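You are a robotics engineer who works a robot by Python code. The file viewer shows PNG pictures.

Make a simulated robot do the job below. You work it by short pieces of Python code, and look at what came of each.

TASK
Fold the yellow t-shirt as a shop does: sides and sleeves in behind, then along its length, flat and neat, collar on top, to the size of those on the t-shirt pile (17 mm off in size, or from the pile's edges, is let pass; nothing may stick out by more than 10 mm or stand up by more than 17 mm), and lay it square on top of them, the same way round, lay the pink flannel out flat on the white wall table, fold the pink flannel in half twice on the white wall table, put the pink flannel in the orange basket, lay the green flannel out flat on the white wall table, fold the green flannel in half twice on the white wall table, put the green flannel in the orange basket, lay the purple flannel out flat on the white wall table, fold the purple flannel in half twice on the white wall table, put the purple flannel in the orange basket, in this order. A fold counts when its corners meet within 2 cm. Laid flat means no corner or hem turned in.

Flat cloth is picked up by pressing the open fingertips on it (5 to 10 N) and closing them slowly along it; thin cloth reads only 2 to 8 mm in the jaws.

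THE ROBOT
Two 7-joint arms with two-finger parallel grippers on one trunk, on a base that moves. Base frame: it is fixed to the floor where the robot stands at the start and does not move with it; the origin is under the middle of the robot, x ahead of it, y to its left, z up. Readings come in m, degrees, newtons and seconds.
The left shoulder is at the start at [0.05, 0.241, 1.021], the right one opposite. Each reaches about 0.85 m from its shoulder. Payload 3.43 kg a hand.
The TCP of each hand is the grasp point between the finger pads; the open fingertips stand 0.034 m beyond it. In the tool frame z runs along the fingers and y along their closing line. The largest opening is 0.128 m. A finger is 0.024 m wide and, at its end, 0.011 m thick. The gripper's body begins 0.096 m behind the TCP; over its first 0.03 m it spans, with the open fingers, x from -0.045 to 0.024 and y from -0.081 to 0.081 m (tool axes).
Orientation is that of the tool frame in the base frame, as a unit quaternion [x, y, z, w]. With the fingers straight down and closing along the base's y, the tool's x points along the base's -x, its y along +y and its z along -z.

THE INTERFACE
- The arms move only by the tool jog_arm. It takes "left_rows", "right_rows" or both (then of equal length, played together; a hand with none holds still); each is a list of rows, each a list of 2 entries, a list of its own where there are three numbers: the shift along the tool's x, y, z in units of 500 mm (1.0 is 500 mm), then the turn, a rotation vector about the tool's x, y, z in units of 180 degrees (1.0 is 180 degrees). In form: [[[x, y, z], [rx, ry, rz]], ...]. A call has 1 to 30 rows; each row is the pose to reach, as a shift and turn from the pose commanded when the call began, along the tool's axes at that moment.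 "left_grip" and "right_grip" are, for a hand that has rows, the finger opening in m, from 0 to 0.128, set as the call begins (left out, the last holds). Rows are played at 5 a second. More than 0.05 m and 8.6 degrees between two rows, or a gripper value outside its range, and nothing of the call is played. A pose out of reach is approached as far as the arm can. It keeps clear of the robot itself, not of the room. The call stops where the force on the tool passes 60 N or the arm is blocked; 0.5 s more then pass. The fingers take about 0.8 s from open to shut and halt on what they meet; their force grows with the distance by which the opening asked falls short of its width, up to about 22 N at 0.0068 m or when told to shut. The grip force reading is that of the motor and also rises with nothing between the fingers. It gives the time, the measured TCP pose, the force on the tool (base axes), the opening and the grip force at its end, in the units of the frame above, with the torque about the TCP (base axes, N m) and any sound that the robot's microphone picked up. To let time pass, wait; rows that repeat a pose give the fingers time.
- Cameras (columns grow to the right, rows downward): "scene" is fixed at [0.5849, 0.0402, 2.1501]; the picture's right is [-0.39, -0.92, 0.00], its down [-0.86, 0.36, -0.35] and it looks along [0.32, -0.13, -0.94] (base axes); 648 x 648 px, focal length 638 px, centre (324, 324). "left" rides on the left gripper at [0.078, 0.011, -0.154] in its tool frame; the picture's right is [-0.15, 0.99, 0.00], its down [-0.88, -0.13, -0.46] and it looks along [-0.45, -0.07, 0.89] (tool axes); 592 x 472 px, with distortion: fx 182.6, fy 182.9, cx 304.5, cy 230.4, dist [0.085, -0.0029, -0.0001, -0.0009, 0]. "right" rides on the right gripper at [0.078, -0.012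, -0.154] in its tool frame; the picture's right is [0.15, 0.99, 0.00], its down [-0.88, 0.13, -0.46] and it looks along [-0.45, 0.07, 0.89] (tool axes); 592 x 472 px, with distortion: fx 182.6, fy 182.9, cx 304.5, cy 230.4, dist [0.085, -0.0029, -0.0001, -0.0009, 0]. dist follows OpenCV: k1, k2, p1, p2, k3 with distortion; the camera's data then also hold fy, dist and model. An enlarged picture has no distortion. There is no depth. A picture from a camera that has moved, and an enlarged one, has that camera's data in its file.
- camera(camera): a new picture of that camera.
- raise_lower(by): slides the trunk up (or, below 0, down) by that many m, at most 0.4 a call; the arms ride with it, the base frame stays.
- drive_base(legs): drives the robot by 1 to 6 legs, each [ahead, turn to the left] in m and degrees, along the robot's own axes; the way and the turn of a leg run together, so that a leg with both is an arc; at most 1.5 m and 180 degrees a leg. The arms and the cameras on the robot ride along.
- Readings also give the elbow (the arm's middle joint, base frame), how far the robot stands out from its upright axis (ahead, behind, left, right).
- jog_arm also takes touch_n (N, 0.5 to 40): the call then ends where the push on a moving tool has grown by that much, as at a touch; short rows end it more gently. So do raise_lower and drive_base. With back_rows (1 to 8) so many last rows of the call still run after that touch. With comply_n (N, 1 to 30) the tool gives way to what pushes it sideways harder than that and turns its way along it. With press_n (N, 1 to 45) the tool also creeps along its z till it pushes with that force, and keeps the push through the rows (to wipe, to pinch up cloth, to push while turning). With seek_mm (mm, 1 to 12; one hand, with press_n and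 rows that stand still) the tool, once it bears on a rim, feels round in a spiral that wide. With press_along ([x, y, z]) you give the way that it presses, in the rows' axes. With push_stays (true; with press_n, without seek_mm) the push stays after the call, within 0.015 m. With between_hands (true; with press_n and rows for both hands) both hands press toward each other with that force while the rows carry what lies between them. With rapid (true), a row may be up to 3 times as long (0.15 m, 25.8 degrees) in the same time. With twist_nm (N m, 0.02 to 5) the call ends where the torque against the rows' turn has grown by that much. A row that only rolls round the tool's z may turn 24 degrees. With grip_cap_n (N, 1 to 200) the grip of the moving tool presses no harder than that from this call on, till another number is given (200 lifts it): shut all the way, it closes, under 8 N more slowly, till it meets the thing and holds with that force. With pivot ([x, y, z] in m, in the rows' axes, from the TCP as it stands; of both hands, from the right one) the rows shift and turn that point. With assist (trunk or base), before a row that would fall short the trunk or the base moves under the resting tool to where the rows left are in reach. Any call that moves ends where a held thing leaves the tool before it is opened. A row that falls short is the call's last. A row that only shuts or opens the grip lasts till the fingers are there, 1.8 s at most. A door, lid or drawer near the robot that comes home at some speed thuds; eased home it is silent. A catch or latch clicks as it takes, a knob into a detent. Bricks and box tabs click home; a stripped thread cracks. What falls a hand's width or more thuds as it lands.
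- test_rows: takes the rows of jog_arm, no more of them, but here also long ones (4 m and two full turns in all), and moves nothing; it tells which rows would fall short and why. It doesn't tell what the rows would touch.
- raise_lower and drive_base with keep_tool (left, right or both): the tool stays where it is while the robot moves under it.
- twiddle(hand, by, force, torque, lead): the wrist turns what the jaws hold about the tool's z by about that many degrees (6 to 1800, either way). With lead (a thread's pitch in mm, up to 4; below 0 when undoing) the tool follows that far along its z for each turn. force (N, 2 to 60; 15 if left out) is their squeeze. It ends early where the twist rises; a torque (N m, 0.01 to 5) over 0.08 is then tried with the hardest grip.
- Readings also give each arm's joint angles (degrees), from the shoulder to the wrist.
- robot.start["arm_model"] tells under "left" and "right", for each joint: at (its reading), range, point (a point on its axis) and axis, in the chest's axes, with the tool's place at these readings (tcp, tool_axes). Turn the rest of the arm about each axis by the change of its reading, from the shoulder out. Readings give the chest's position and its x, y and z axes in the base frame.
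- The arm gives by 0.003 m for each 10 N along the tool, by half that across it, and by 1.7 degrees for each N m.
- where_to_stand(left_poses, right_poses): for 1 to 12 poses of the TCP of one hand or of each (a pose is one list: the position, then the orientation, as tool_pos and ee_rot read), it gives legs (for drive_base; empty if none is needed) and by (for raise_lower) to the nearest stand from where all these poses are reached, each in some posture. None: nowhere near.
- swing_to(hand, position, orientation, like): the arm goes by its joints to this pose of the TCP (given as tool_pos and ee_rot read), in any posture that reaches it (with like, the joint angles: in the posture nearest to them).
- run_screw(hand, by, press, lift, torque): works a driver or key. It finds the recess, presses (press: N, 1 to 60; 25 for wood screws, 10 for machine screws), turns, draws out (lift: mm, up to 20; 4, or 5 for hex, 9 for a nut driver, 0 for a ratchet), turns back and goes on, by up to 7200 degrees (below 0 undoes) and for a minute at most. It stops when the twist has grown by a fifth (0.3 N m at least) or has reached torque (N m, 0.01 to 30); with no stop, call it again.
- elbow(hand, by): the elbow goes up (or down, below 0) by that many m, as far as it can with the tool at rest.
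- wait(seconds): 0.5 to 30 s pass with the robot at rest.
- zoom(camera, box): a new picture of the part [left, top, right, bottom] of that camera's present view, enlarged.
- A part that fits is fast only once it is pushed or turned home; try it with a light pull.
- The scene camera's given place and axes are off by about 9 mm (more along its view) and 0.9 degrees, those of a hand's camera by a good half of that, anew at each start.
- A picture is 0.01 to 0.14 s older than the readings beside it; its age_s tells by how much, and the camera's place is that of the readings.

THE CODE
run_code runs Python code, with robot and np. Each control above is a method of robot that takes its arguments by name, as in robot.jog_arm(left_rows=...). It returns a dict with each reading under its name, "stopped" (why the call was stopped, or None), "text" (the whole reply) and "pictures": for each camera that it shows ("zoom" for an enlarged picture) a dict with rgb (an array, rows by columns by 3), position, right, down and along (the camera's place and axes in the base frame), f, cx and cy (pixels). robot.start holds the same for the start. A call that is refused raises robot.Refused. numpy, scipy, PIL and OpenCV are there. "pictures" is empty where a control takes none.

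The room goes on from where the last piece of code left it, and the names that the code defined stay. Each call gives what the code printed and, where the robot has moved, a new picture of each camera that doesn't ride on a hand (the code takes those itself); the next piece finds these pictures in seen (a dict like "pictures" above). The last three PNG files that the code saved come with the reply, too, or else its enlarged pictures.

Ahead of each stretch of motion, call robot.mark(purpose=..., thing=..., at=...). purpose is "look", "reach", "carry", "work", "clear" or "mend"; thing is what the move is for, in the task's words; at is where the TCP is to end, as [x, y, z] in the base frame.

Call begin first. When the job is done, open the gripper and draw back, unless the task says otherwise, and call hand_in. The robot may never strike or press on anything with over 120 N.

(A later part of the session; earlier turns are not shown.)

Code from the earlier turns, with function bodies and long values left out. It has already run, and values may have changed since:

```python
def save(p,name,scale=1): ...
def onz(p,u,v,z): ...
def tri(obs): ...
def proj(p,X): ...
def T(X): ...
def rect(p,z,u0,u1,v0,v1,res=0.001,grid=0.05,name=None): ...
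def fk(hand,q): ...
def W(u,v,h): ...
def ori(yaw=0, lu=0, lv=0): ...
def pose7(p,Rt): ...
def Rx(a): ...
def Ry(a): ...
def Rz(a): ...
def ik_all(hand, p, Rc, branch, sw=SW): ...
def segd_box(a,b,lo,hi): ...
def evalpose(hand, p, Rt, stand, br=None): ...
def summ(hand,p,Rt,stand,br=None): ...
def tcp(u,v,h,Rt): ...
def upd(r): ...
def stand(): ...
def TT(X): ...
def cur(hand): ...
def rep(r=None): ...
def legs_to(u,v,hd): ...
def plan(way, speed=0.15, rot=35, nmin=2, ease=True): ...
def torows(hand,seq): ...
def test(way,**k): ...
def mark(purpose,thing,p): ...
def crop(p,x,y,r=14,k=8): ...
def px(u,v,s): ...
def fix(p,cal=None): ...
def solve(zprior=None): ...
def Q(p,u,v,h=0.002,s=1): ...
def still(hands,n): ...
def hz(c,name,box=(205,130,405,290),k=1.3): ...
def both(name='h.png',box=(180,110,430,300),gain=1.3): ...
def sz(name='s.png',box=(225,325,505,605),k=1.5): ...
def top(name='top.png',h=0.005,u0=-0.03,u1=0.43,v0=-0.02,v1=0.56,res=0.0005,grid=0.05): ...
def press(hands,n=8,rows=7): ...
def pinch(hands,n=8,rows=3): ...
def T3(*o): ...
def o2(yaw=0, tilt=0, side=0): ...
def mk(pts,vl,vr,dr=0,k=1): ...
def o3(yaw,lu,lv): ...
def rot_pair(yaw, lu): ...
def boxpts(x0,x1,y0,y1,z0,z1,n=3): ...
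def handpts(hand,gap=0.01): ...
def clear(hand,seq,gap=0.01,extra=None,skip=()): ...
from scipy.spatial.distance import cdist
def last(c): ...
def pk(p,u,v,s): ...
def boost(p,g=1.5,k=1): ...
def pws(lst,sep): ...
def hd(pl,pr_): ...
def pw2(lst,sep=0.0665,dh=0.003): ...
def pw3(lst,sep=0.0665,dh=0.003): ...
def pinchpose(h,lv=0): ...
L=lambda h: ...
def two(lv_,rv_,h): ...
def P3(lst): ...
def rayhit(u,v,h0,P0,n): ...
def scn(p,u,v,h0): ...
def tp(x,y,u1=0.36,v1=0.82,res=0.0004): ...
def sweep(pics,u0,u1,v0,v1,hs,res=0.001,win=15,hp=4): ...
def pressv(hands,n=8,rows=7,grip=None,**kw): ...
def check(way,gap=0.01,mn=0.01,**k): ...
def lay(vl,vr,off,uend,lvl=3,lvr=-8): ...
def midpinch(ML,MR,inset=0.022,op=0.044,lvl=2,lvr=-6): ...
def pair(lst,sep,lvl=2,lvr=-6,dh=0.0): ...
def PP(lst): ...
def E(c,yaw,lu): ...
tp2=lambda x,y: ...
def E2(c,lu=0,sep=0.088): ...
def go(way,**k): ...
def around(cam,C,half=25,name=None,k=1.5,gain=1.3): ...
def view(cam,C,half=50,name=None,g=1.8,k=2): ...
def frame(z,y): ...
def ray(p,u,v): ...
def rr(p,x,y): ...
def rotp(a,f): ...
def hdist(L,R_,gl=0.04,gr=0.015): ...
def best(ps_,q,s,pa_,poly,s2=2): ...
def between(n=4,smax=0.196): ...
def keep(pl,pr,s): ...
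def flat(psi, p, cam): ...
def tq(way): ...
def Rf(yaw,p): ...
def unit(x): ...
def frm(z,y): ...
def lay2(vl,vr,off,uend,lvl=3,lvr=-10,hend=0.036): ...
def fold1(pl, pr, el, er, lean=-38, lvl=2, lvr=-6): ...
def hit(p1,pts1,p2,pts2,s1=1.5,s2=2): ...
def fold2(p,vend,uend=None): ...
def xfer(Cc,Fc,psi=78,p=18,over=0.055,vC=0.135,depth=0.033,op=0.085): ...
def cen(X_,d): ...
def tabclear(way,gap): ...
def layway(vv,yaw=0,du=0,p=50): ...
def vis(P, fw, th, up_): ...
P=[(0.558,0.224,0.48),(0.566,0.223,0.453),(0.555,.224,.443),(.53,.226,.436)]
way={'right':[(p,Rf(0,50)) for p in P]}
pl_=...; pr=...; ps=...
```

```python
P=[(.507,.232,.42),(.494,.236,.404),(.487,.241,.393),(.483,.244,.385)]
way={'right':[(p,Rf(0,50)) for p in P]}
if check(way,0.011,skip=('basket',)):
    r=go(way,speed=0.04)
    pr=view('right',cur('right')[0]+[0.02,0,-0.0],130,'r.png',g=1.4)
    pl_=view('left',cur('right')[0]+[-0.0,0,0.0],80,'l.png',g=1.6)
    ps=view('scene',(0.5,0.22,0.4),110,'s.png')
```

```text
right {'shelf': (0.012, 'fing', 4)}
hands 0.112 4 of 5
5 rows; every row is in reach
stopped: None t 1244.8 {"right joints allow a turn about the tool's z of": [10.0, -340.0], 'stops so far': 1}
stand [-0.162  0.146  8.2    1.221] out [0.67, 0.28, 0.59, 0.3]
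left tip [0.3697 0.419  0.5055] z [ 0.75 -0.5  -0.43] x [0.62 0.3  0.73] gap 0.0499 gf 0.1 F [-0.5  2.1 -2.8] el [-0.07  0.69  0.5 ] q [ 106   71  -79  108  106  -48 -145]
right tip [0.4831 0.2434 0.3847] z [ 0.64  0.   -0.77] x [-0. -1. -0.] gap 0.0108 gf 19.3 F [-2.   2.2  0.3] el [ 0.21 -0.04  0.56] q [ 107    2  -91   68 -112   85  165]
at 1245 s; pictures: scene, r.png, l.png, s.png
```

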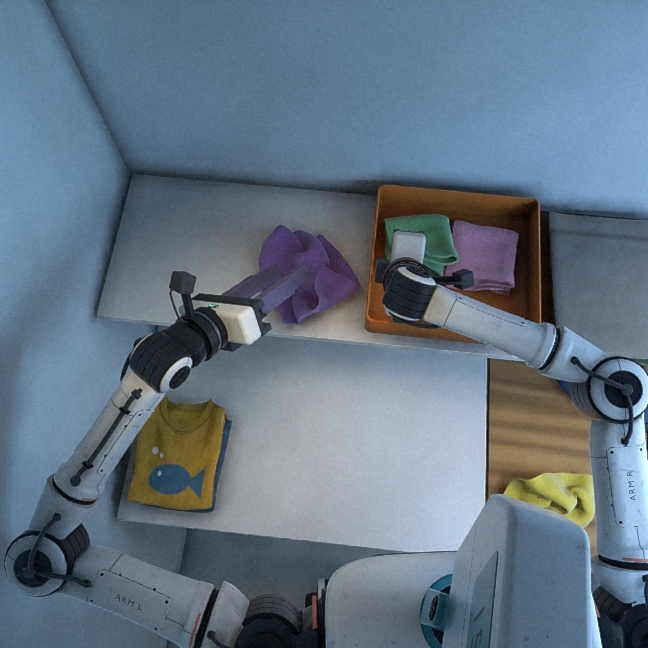

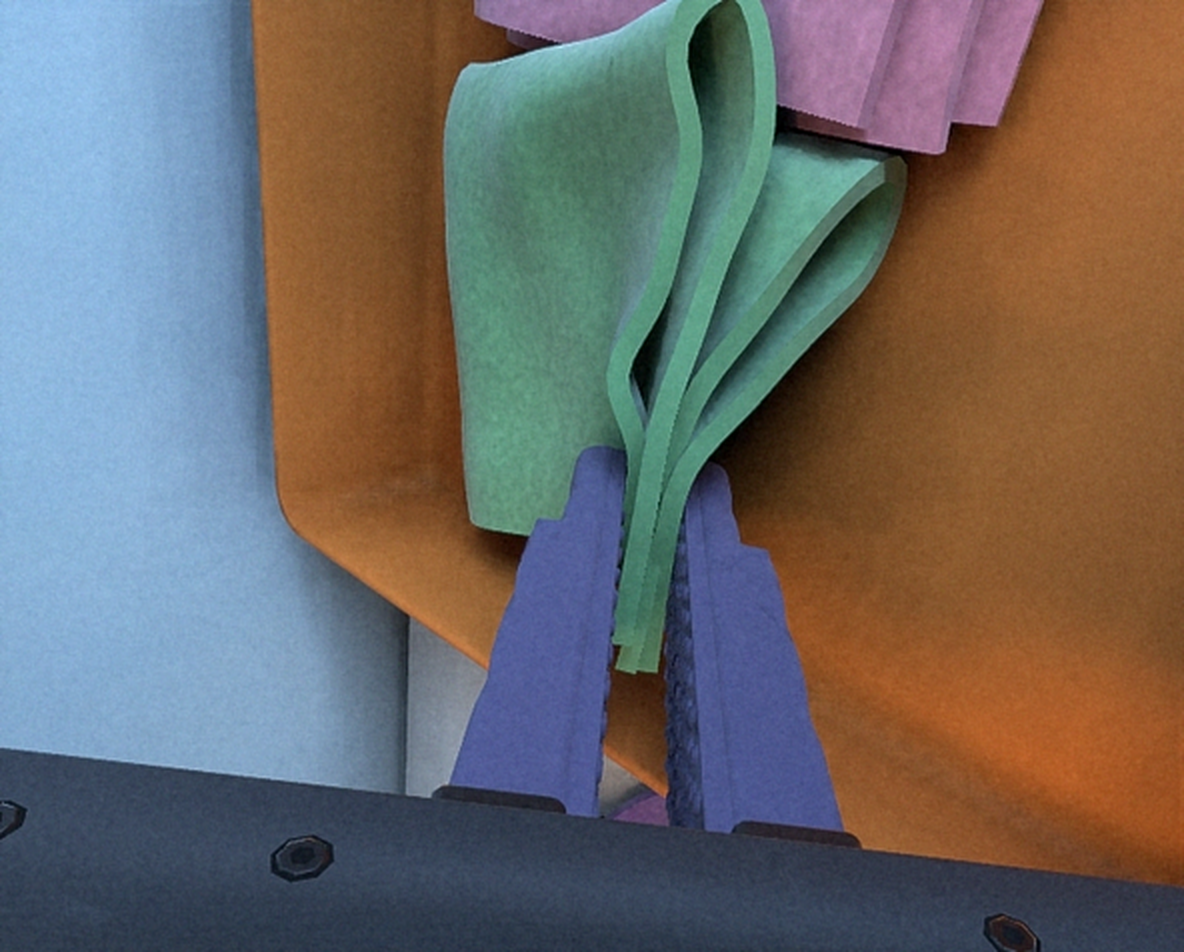

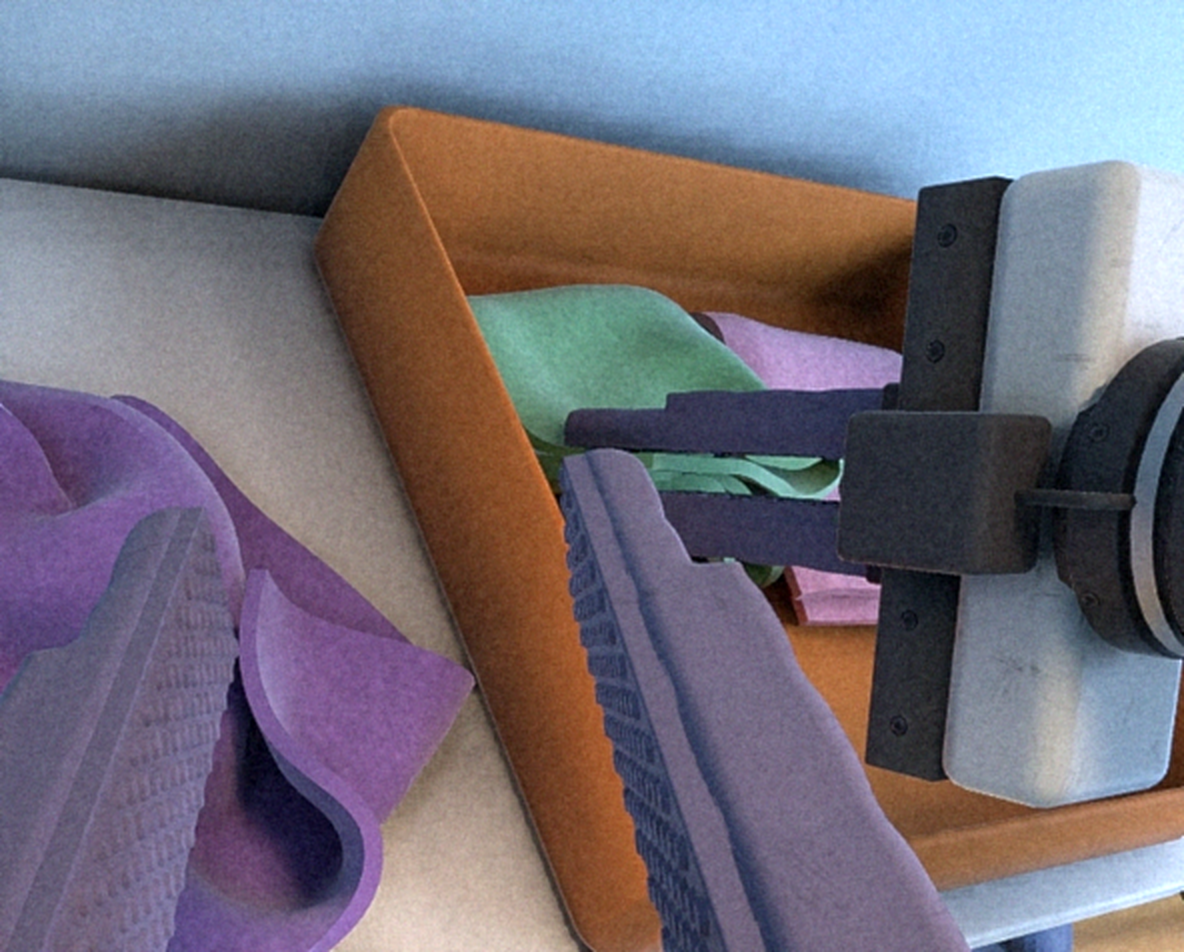

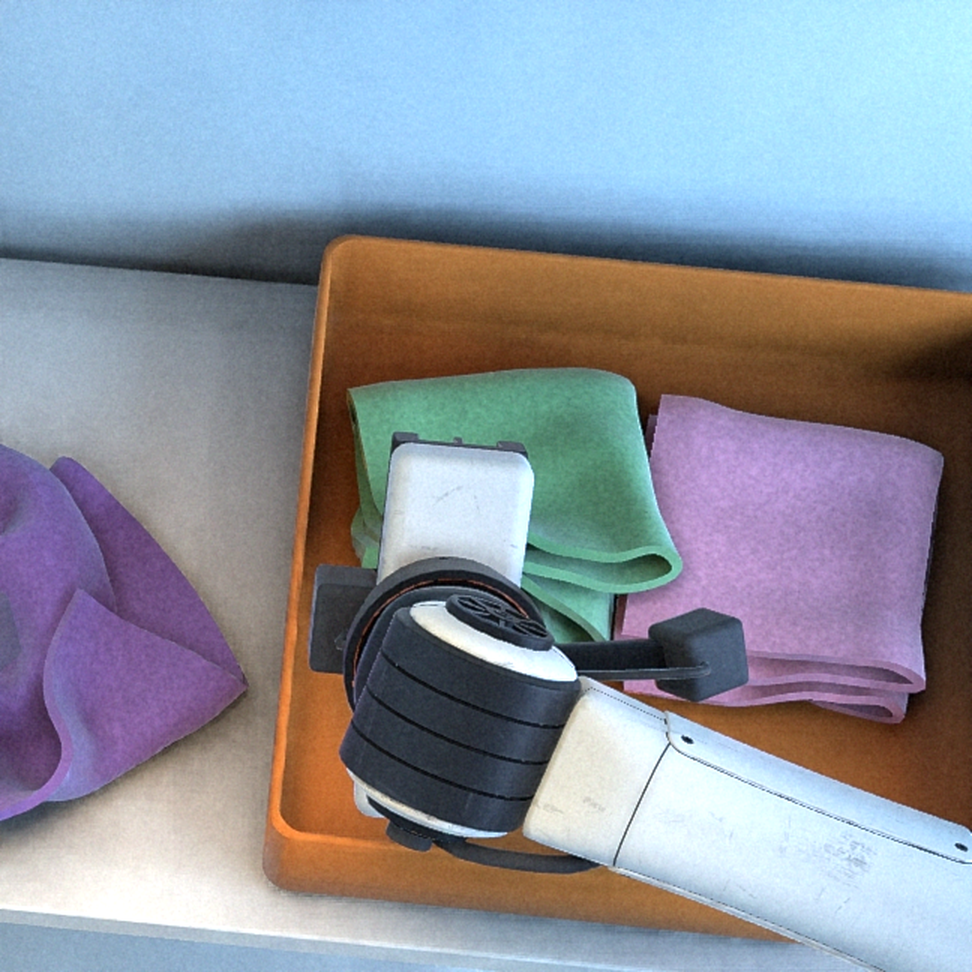

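```python
c=cur('right')[0]
way={'right':[(c+[-0.002,0,0.0],Rf(0,50)),((.473,.244,.387),Rf(2,50)),((.445,.243,.393),Rf(10,50)),((.425,.235,.43),Rf(22,50)),((.40,.21,.49),Rf(26,50))]}
print(tq(way))
X=np.vstack(list(handpts('right',0.028).values()))
for p,R_ in plan(way)['right']:
    Pp=p+X@R_.T;m=(abs(Pp[:,0]-0.339)<0.012)|(abs(Pp[:,1]-0.294)<0.008)
    print(np.round(p,3),round(Pp[m,2].min(),3) if m.any() else None)
```

```text
ok
[0.475 0.244 0.386] 0.432
[0.458 0.244 0.39 ] 0.464
[0.44  0.242 0.397] 0.449
[0.43  0.238 0.419] 0.47
[0.42  0.231 0.442] 0.493
[0.41  0.222 0.465] 0.516
[0.403 0.214 0.482] 0.559
[0.4  0.21 0.49] 0.567
at 1245 s; pictures: scene
```

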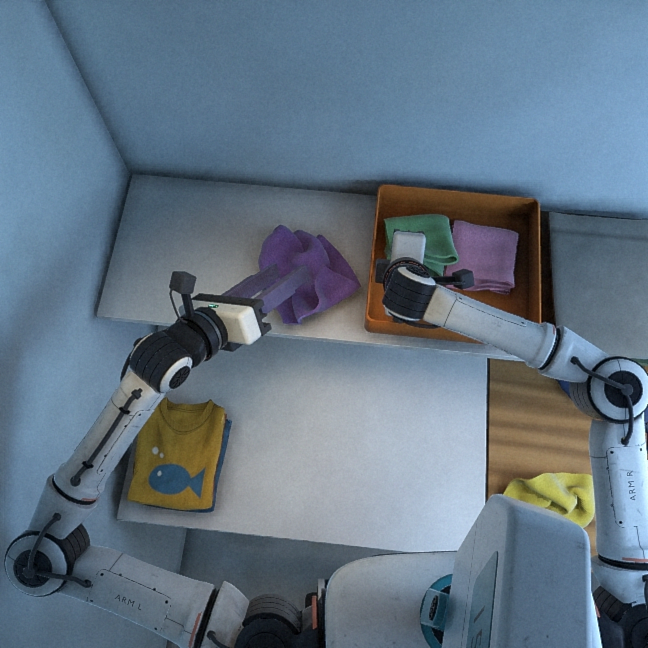

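```python
mark('clear','green flannel',(.425,.235,.43))
w_={'right':[(c+[-0.001,0,0.0],Rf(0,50)),(c+[-0.002,0,0.0],Rf(0,50))]}
r=go(w_,speed=0.003,grip={'right':0.028},ease=False,quiet=True,hold=1)
r=go({'right':way['right'][1:3]},speed=0.035)
pr=view('right',cur('right')[0]+[0.04,0,-0.02],130,'r.png',g=1.4)
pl_=view('left',cur('right')[0]+[0.04,0,0.0],80,'l.png',g=1.6)
ps=view('scene',(0.5,0.22,0.4),110,'s.png')
```

```text
stopped: None t 1247.9 {"right joints allow a turn about the tool's z of": [10.0, -330.0], 'stops so far': 1}
stand [-0.162  0.146  8.2    1.221] out [0.64, 0.28, 0.59, 0.33]
left tip [0.3698 0.4189 0.5054] z [ 0.75 -0.5  -0.43] x [0.62 0.3  0.73] gap 0.0499 gf 0.0 F [-0.4  2.4 -1.6] el [-0.07  0.69  0.5 ] q [ 106   71  -79  108  106  -48 -145]
right tip [0.4449 0.2427 0.3936] z [ 0.63  0.11 -0.76] x [ 0.17 -0.98  0.  ] gap 0.0277 gf 0.1 F [0.1 2.1 0.8] el [ 0.22 -0.08  0.56] q [ 108    9  -89   83 -111   84  162]
at 1248 s; pictures: scene, r.png, l.png, s.png
```

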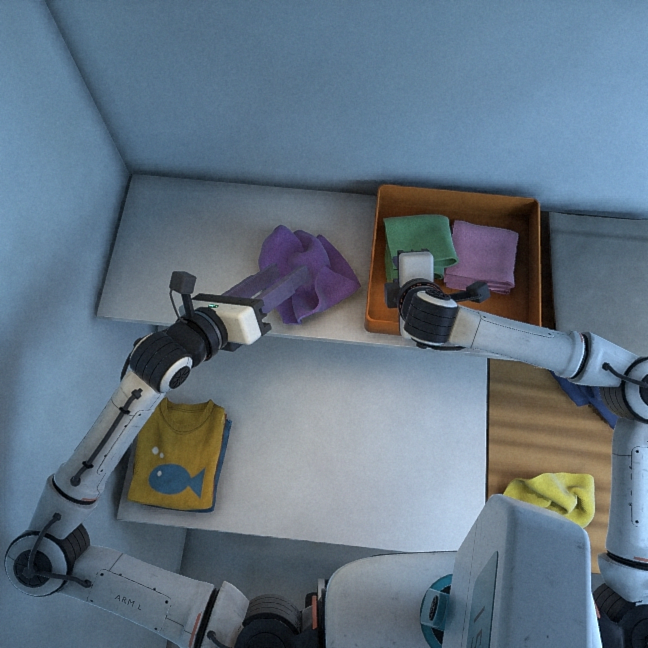

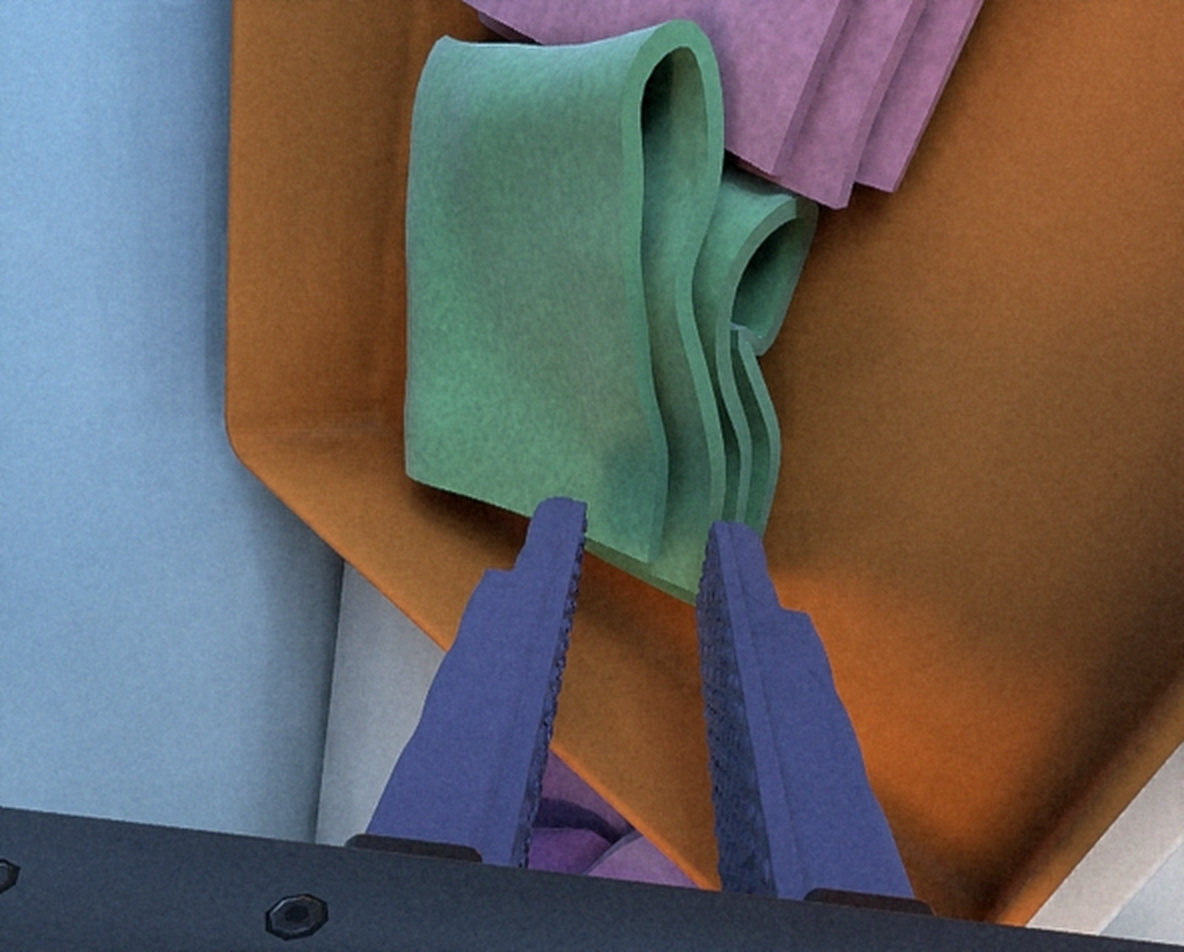

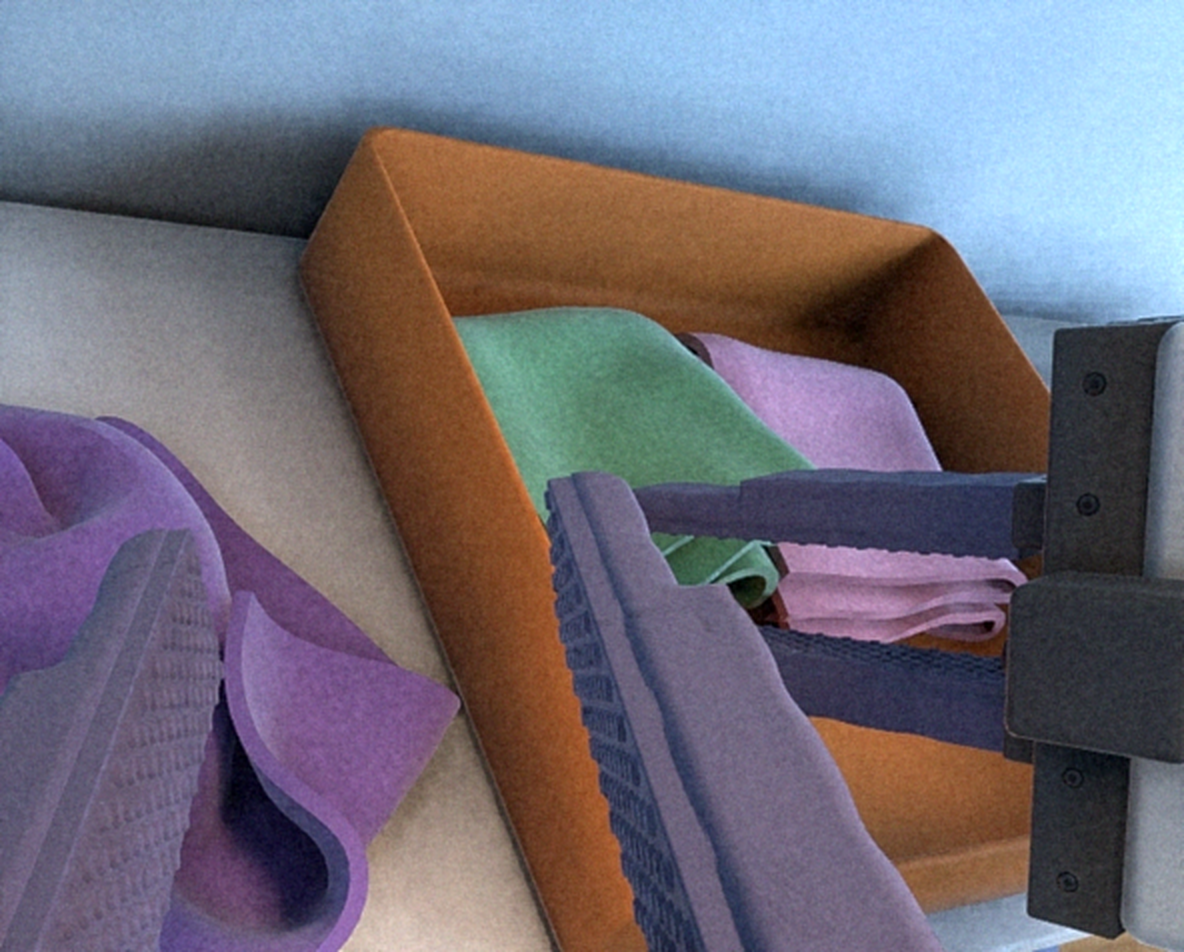

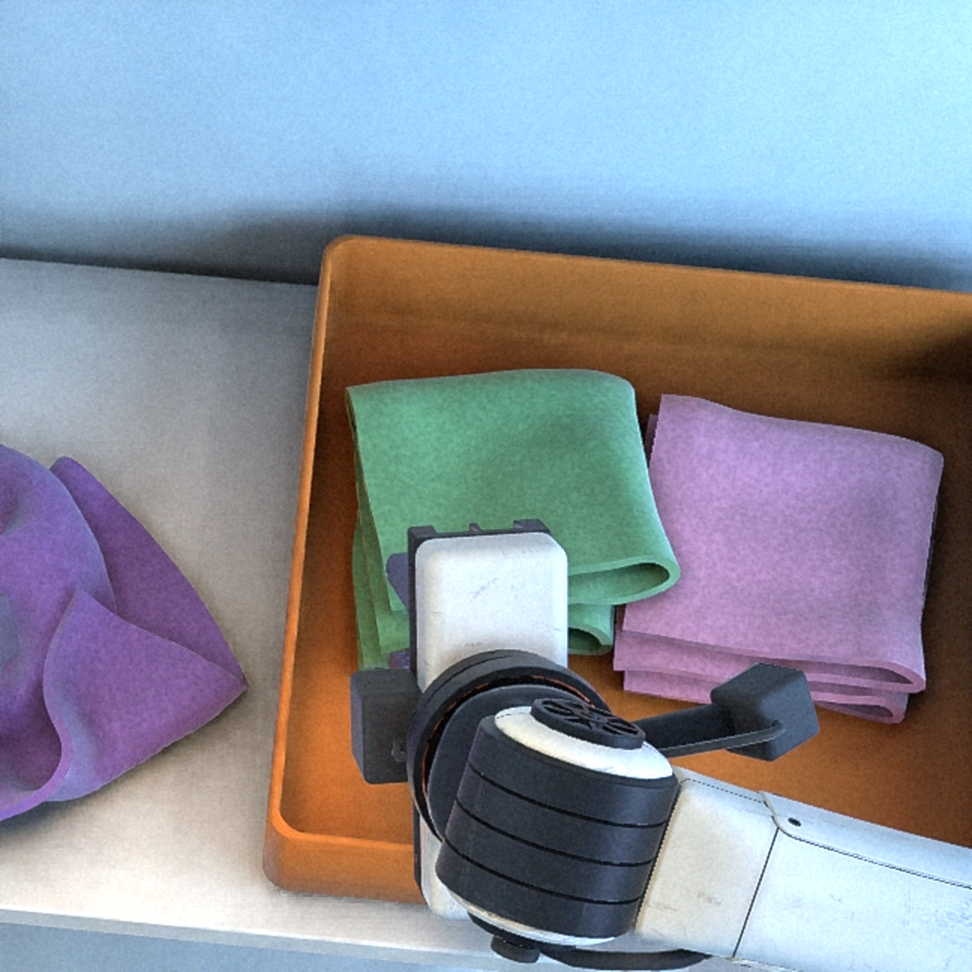

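```python
way={'right':[((.428,.236,.425),Rf(20,50)),((.395,.20,.47),Rf(28,50))]}
if check(way,0.028,skip=('basket',)):
    mark('clear','green flannel',(.395,.20,.47))
    r=go(way,speed=0.1)
    Cg=np.array([0.465,0.265,0.37])
    pr=view('right',Cg,55,'r.png',g=1.6)
    pl_=view('left',Cg,50,'l.png',g=1.6)
    ps=view('scene',(0.5,0.22,0.37),55,'s.png')
```

```text
right {'shelf': (0.022, 'fing', 0)}
hands 0.12 0 of 6
6 rows; every row is in reach
stopped: None t 1250.0 {"right joints allow a turn about the tool's z of": [30.0, -310.0], 'stops so far': 1}
stand [-0.162  0.146  8.2    1.221] out [0.59, 0.28, 0.59, 0.42]
left tip [0.3697 0.4191 0.5054] z [ 0.75 -0.5  -0.43] x [0.62 0.3  0.73] gap 0.0499 gf 0.0 F [-0.3  2.1 -1.9] el [-0.07  0.69  0.5 ] q [ 106   71  -79  108  106  -49 -145]
right tip [0.3956 0.2004 0.4706] z [ 0.56  0.3  -0.77] x [ 0.47 -0.88 -0.  ] gap 0.0277 gf 0.1 F [ 0.1  1.4 -0.4] el [ 0.2  -0.16  0.58] q [113  24 -80  95 -98  84 143]
at 1250 s; pictures: scene, r.png, l.png, s.png
```

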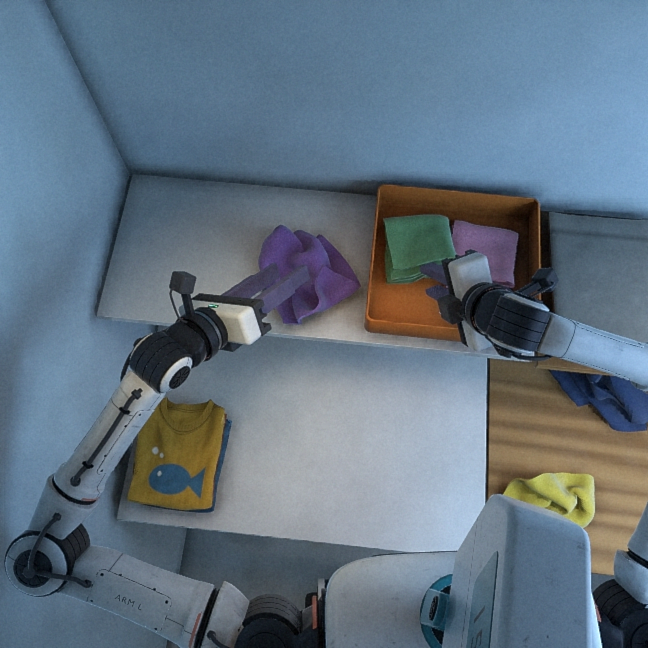

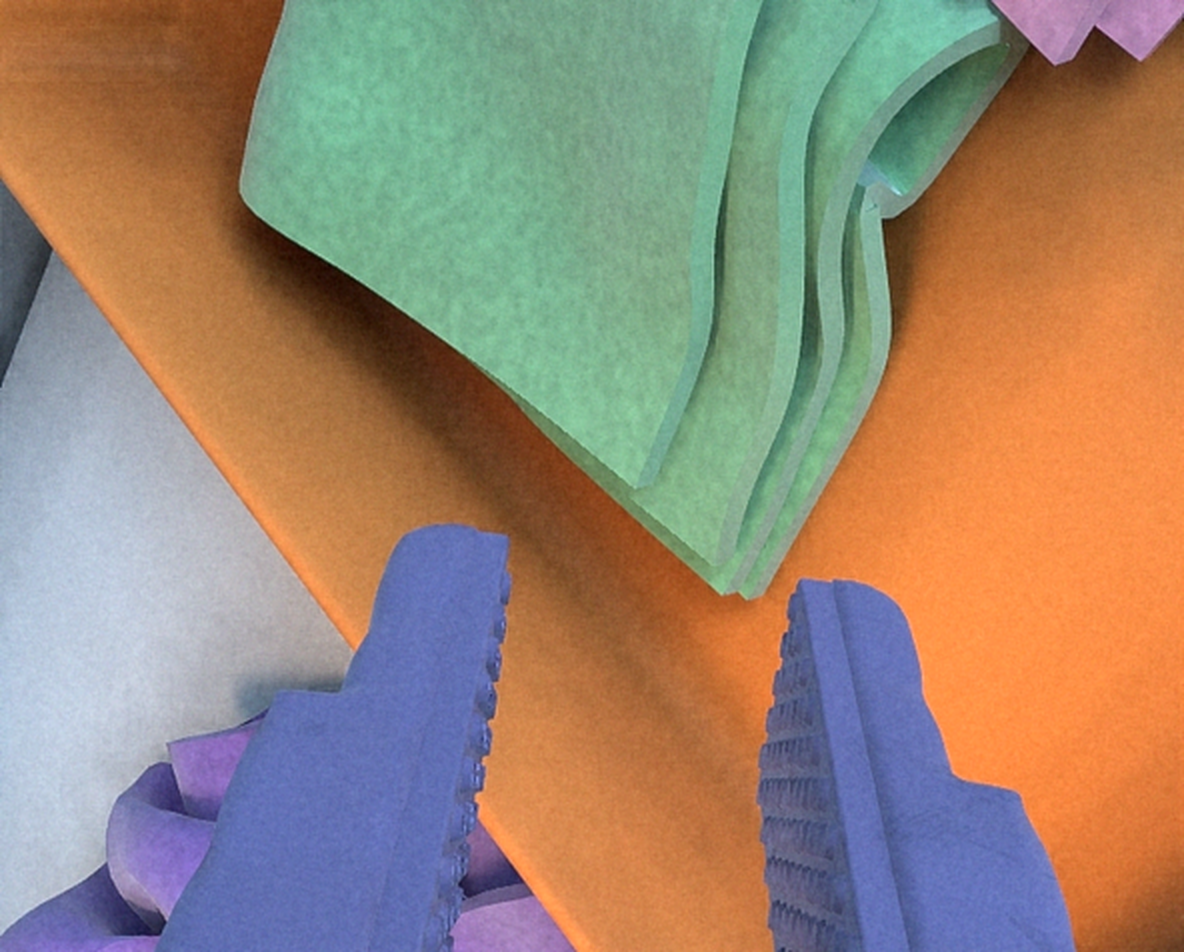

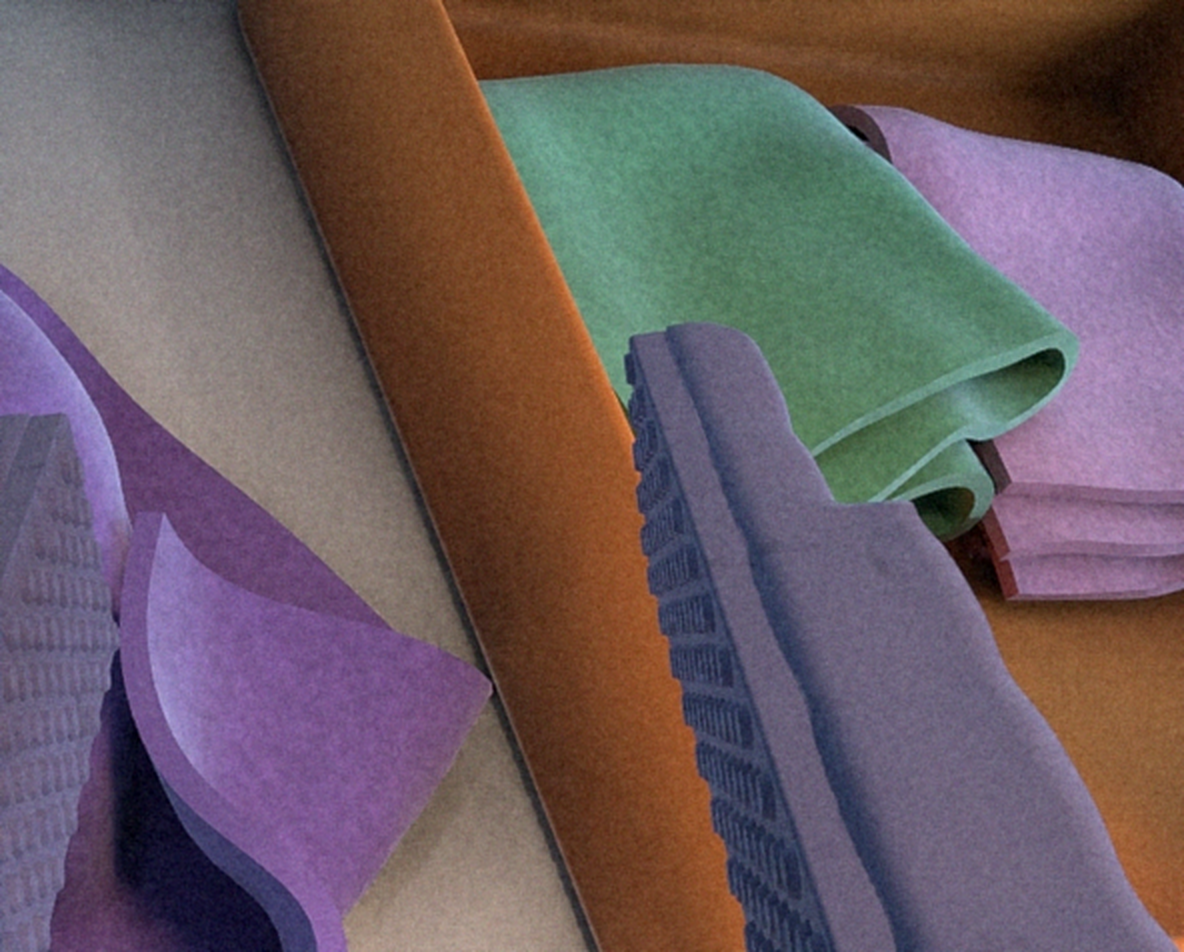

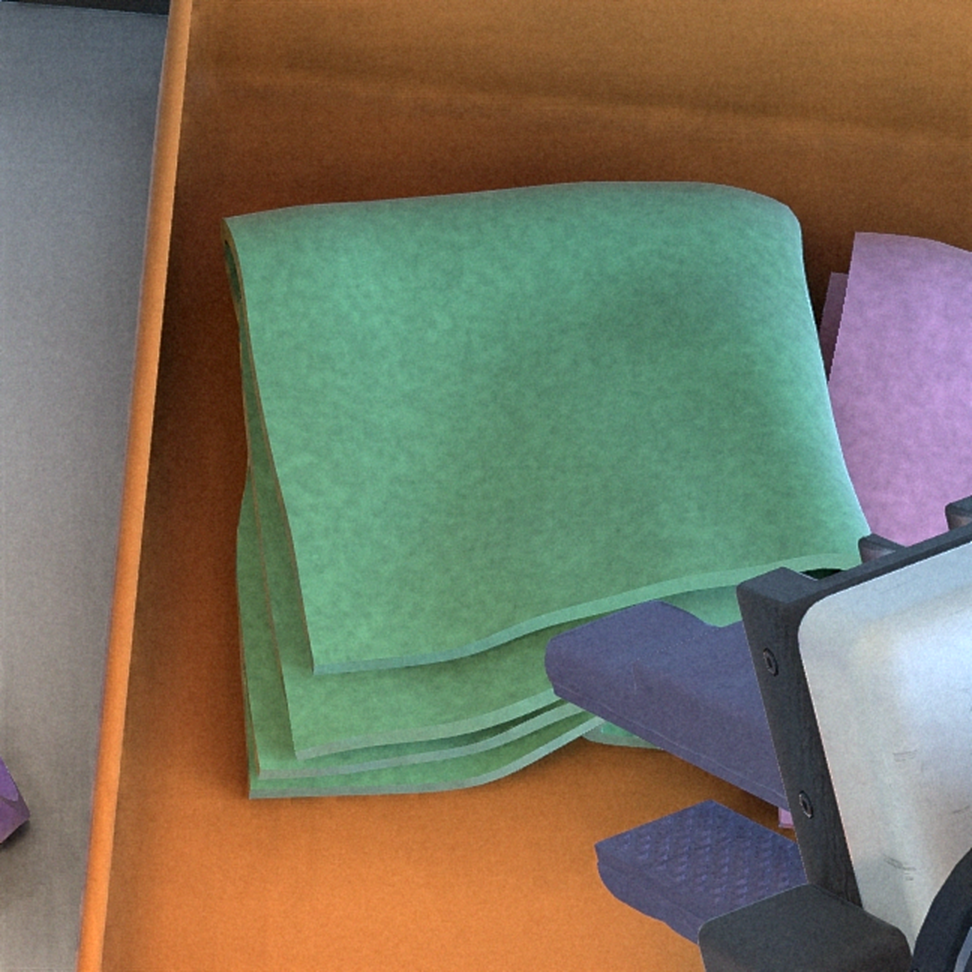

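```python
Cs=[T3(pk(ps,315,668,1.5),pk(pr,641,487,2)),T3(pk(ps,297,753,1.5),pk(pr,722,568,2)),T3(pk(ps,260,776,1.5),pk(pr,730,594,2)),T3(pk(ps,251,796,1.5),pk(pr,750,598,2))]
for c_ in Cs: print(c_)
Pc=np.array([c_[0] for c_ in Cs])
print(np.round(cdist(Pc,Pc),4));print(np.round(cdist(Pc[:,:2],Pc[:,:2]),4))
```

```text
(array([0.453 , 0.2538, 0.3776]), [0.0006, 0.0006])
(array([0.436 , 0.2558, 0.372 ]), [0.0001, 0.0001])
(array([0.4341, 0.2624, 0.3652]), [0.0008, 0.0008])
(array([0.4326, 0.2636, 0.3596]), [0.0012, 0.0012])
[[0.     0.018  0.0242 0.0289]
 [0.018  0.     0.0097 0.015 ]
 [0.0242 0.0097 0.     0.0059]
 [0.0289 0.015  0.0059 0.    ]]
[[0.     0.0171 0.0208 0.0226]
 [0.0171 0.     0.0069 0.0085]
 [0.0208 0.0069 0.     0.0019]
 [0.0226 0.0085 0.0019 0.    ]]
at 1250 s; pictures: none, as the robot has not moved
```

```python
import cv2
from scipy.ndimage import gaussian_filter as gf_
def warp(p,u0,v0,h,n=48,res=0.0006,su=0,sv=0):
    im=np.asarray(p['rgb']).astype(np.float32).mean(2);H_,W_=im.shape
    px=np.float32([[W_*.3,H_*.3],[W_*.7,H_*.3],[W_*.7,H_*.7],[W_*.3,H_*.7]])
    tb=np.float32([Q(p,x,y,h,1)[:2] for x,y in px])
    gr=np.float32(np.column_stack([(v0-tb[:,1])/res+n/2,(u0-tb[:,0])/res+n/2]))
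    M=cv2.getPerspectiveTransform(gr,px)
    return cv2.warpPerspective(im,M,(n,n),flags=cv2.INTER_LINEAR|cv2.WARP_INVERSE_MAP)
def hp(a): return gf_(a,1.0)-gf_(a,4)
def ncc(a,b):
    a=a-a.mean();b=b-b.mean();return (a*b).sum()/np.sqrt((a*a).sum()*(b*b).sum()+1e-9)
def sweep(p1,p2,u,v,hs,n=44):
    out=[]
    for h in hs:
        a=hp(warp(p1,u,v,h,n));b=hp(warp(p2,u,v,h,n+10))
        m=cv2.matchTemplate(b.astype(np.float32)[4:-4,4:-4],a.astype(np.float32)[4:-4,4:-4],cv2.TM_CCOEFF_NORMED)
        out.append(m[2:-2,2:-2].max())
    out=np.array(out);i=out.argmax();return round(hs[i],4),round(float(out[i]),2)
pr2=view('right',(0.52,0.22,0.385),60,'r.png',g=1.6)
hs=np.arange(0.37,0.415,0.001)
for u in (0.545,0.53,0.51,0.49,0.475):
    print(u,[sweep(ps,pr2,u,v,hs) for v in (0.25,0.23,0.21,0.19,0.17)])
print(T3(pk(ps,226,218,1.5),pk(pr,243,200,2)))
```

```text
0.545 [(np.float64(0.386), 0.83), (np.float64(0.381), 0.59), (np.float64(0.384), 0.6), (np.float64(0.385), 0.52), (np.float64(0.376), 0.9)]
0.53 [(np.float64(0.379), 0.53), (np.float64(0.379), 0.69), (np.float64(0.383), 0.49), (np.float64(0.385), 0.27), (np.float64(0.385), 0.82)]
0.51 [(np.float64(0.379), 0.68), (np.float64(0.378), 0.76), (np.float64(0.383), 0.38), (np.float64(0.387), 0.46), (np.float64(0.393), 0.52)]
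0.49 [(np.float64(0.38), 0.81), (np.float64(0.379), 0.56), (np.float64(0.384), 0.24), (np.float64(0.39), 0.46), (np.float64(0.389), 0.57)]
0.475 [(np.float64(0.378), 0.82), (np.float64(0.379), 0.39), (np.float64(0.384), 0.8), (np.float64(0.395), 0.78), (np.float64(0.407), 0.7)]
(array([0.5506, 0.2793, 0.3811]), [0.0006, 0.0006])
at 1250 s; pictures: r.png
```

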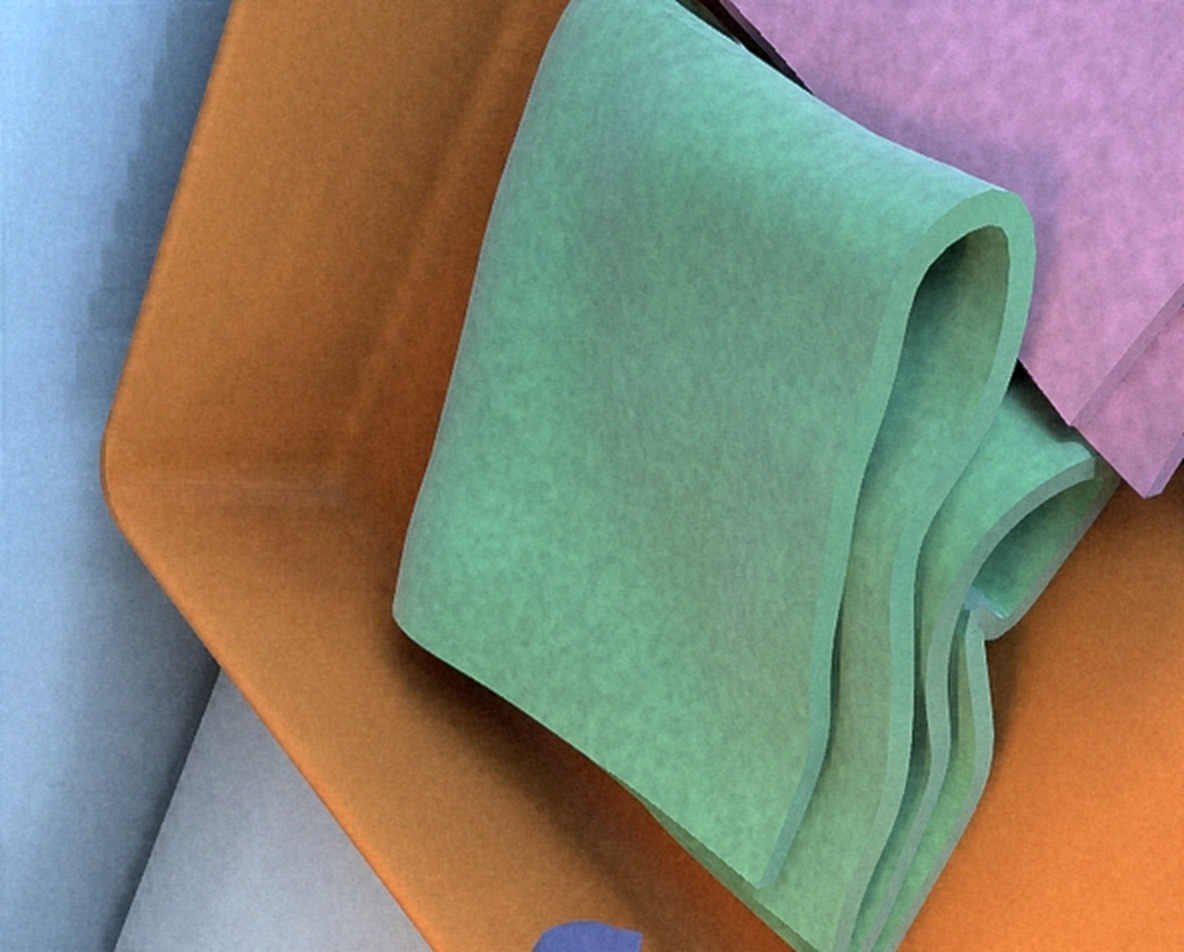

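```python
Rs=Rf(15,60)
way={'right':[((.47,.185,.455),Rf(20,56)),((.518,.176,.42),Rs),((.521,.177,.395),Rs)]}
w2={'right':[((.518,.178,.390),Rs),((.497,.187,.389),Rs)]}
print(tq({'right':way['right']+w2['right']}))
if check(way,0.0,skip=('basket',)):
    mark('mend','green flannel',(.497,.187,.389))
    r=go(way,speed=0.1,grip={'right':0.0},quiet=True)
    r=go(w2,speed=0.025,ease=False)
    pr=view('right',(0.475,0.235,0.375),70,'r.png',g=1.6)
    ps=view('scene',(0.5,0.22,0.37),55,'s.png')
```

```text
ok
right {'shelf': (0.028, 'fing', 7)}
hands 0.201 0 of 8
8 rows; every row is in reach
stopped: None t 1254.0 {"right joints allow a turn about the tool's z of": [30.0, -310.0], 'stops so far': 1}
stand [-0.162  0.146  8.2    1.221] out [0.67, 0.28, 0.59, 0.36]
left tip [0.3696 0.4191 0.5055] z [ 0.75 -0.5  -0.43] x [0.62 0.3  0.73] gap 0.0499 gf 0.1 F [-0.5  1.8 -2.3] el [-0.07  0.69  0.5 ] q [ 106   71  -79  108  106  -49 -145]
right tip [0.4968 0.1873 0.3898] z [ 0.48  0.13 -0.86] x [ 0.26 -0.97 -0.  ] gap 0.0 gf 17.5 F [-1.4  2.7  0.9] el [ 0.22 -0.1   0.55] q [ 106   13  -86   67 -101   83  137]
at 1254 s; pictures: scene, r.png, s.png
```

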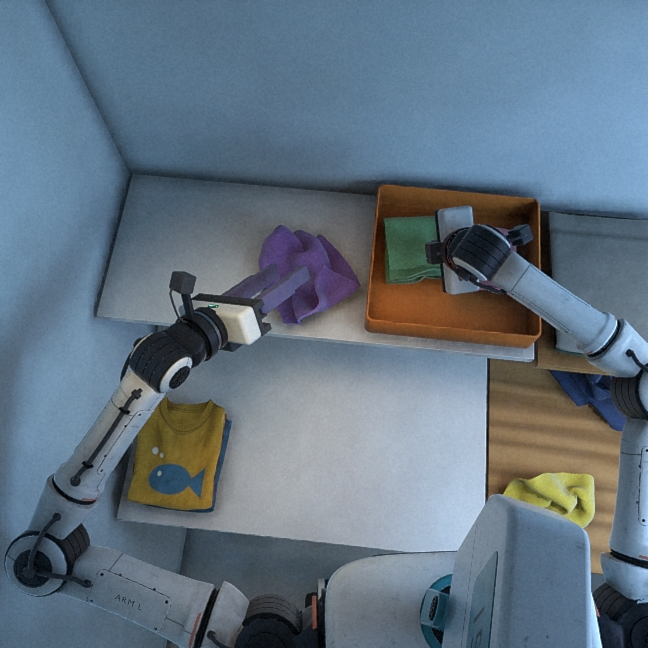

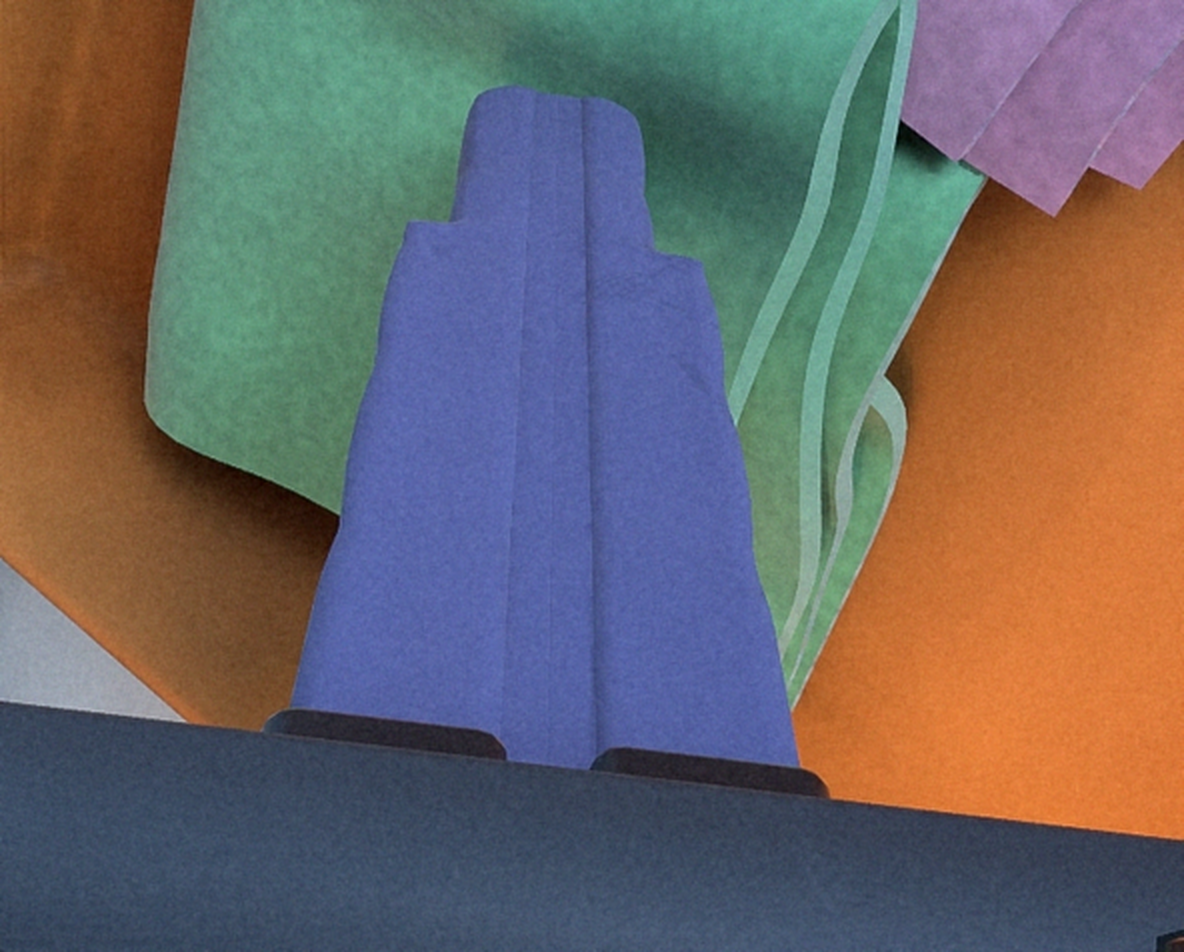

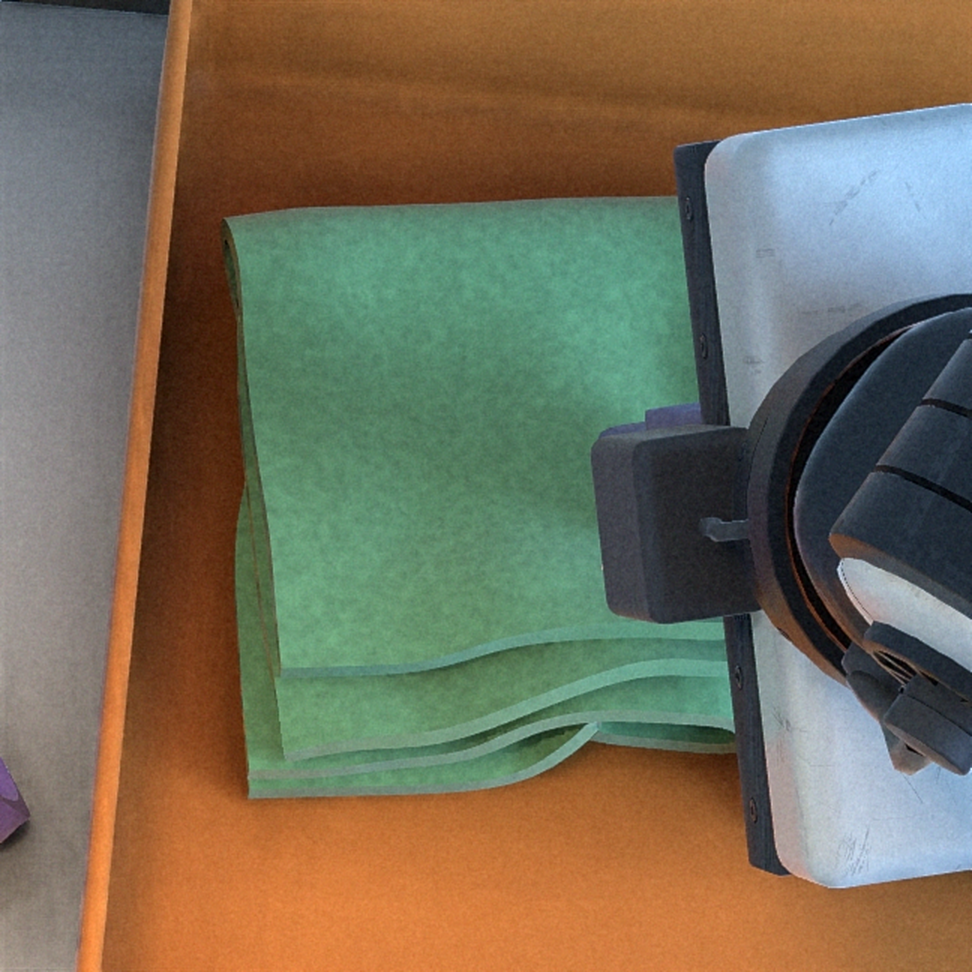

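```python
pr2=view('right',(0.54,0.245,0.385),45,'r.png',g=1.6)
hs=np.arange(0.372,0.398,0.0005)
for u in (0.552,0.546,0.54,0.533,0.525,0.515):
    print(u,[tuple(map(float,sweep(ps,pr2,u,v,hs,n=30))) for v in (0.262,0.25,0.238,0.226,0.214)])
print(cur('right'))
```

```text
0.552 [(0.3785, 0.94), (0.3865, 0.96), (0.391, 0.97), (0.39, 0.96), (0.389, 0.9)]
0.546 [(0.3865, 0.9), (0.391, 0.89), (0.392, 0.85), (0.379, 0.85), (0.38, 0.83)]
0.54 [(0.382, 0.72), (0.381, 0.61), (0.379, 0.72), (0.377, 0.75), (0.3815, 0.79)]
0.533 [(0.383, 0.57), (0.3795, 0.66), (0.377, 0.75), (0.375, 0.7), (0.382, 0.69)]
0.525 [(0.377, 0.67), (0.3795, 0.7), (0.3785, 0.78), (0.3775, 0.69), (0.378, 0.67)]
0.515 [(0.38, 0.37), (0.385, 0.26), (0.396, 0.26), (0.3865, 0.32), (0.3915, 0.31)]
(array([0.4968, 0.1873, 0.3898]), array([[ 0.2568, -0.8365,  0.4841],
       [-0.9665, -0.2201,  0.1323],
       [-0.0041, -0.5018, -0.8649]]))
at 1254 s; pictures: r.png
```

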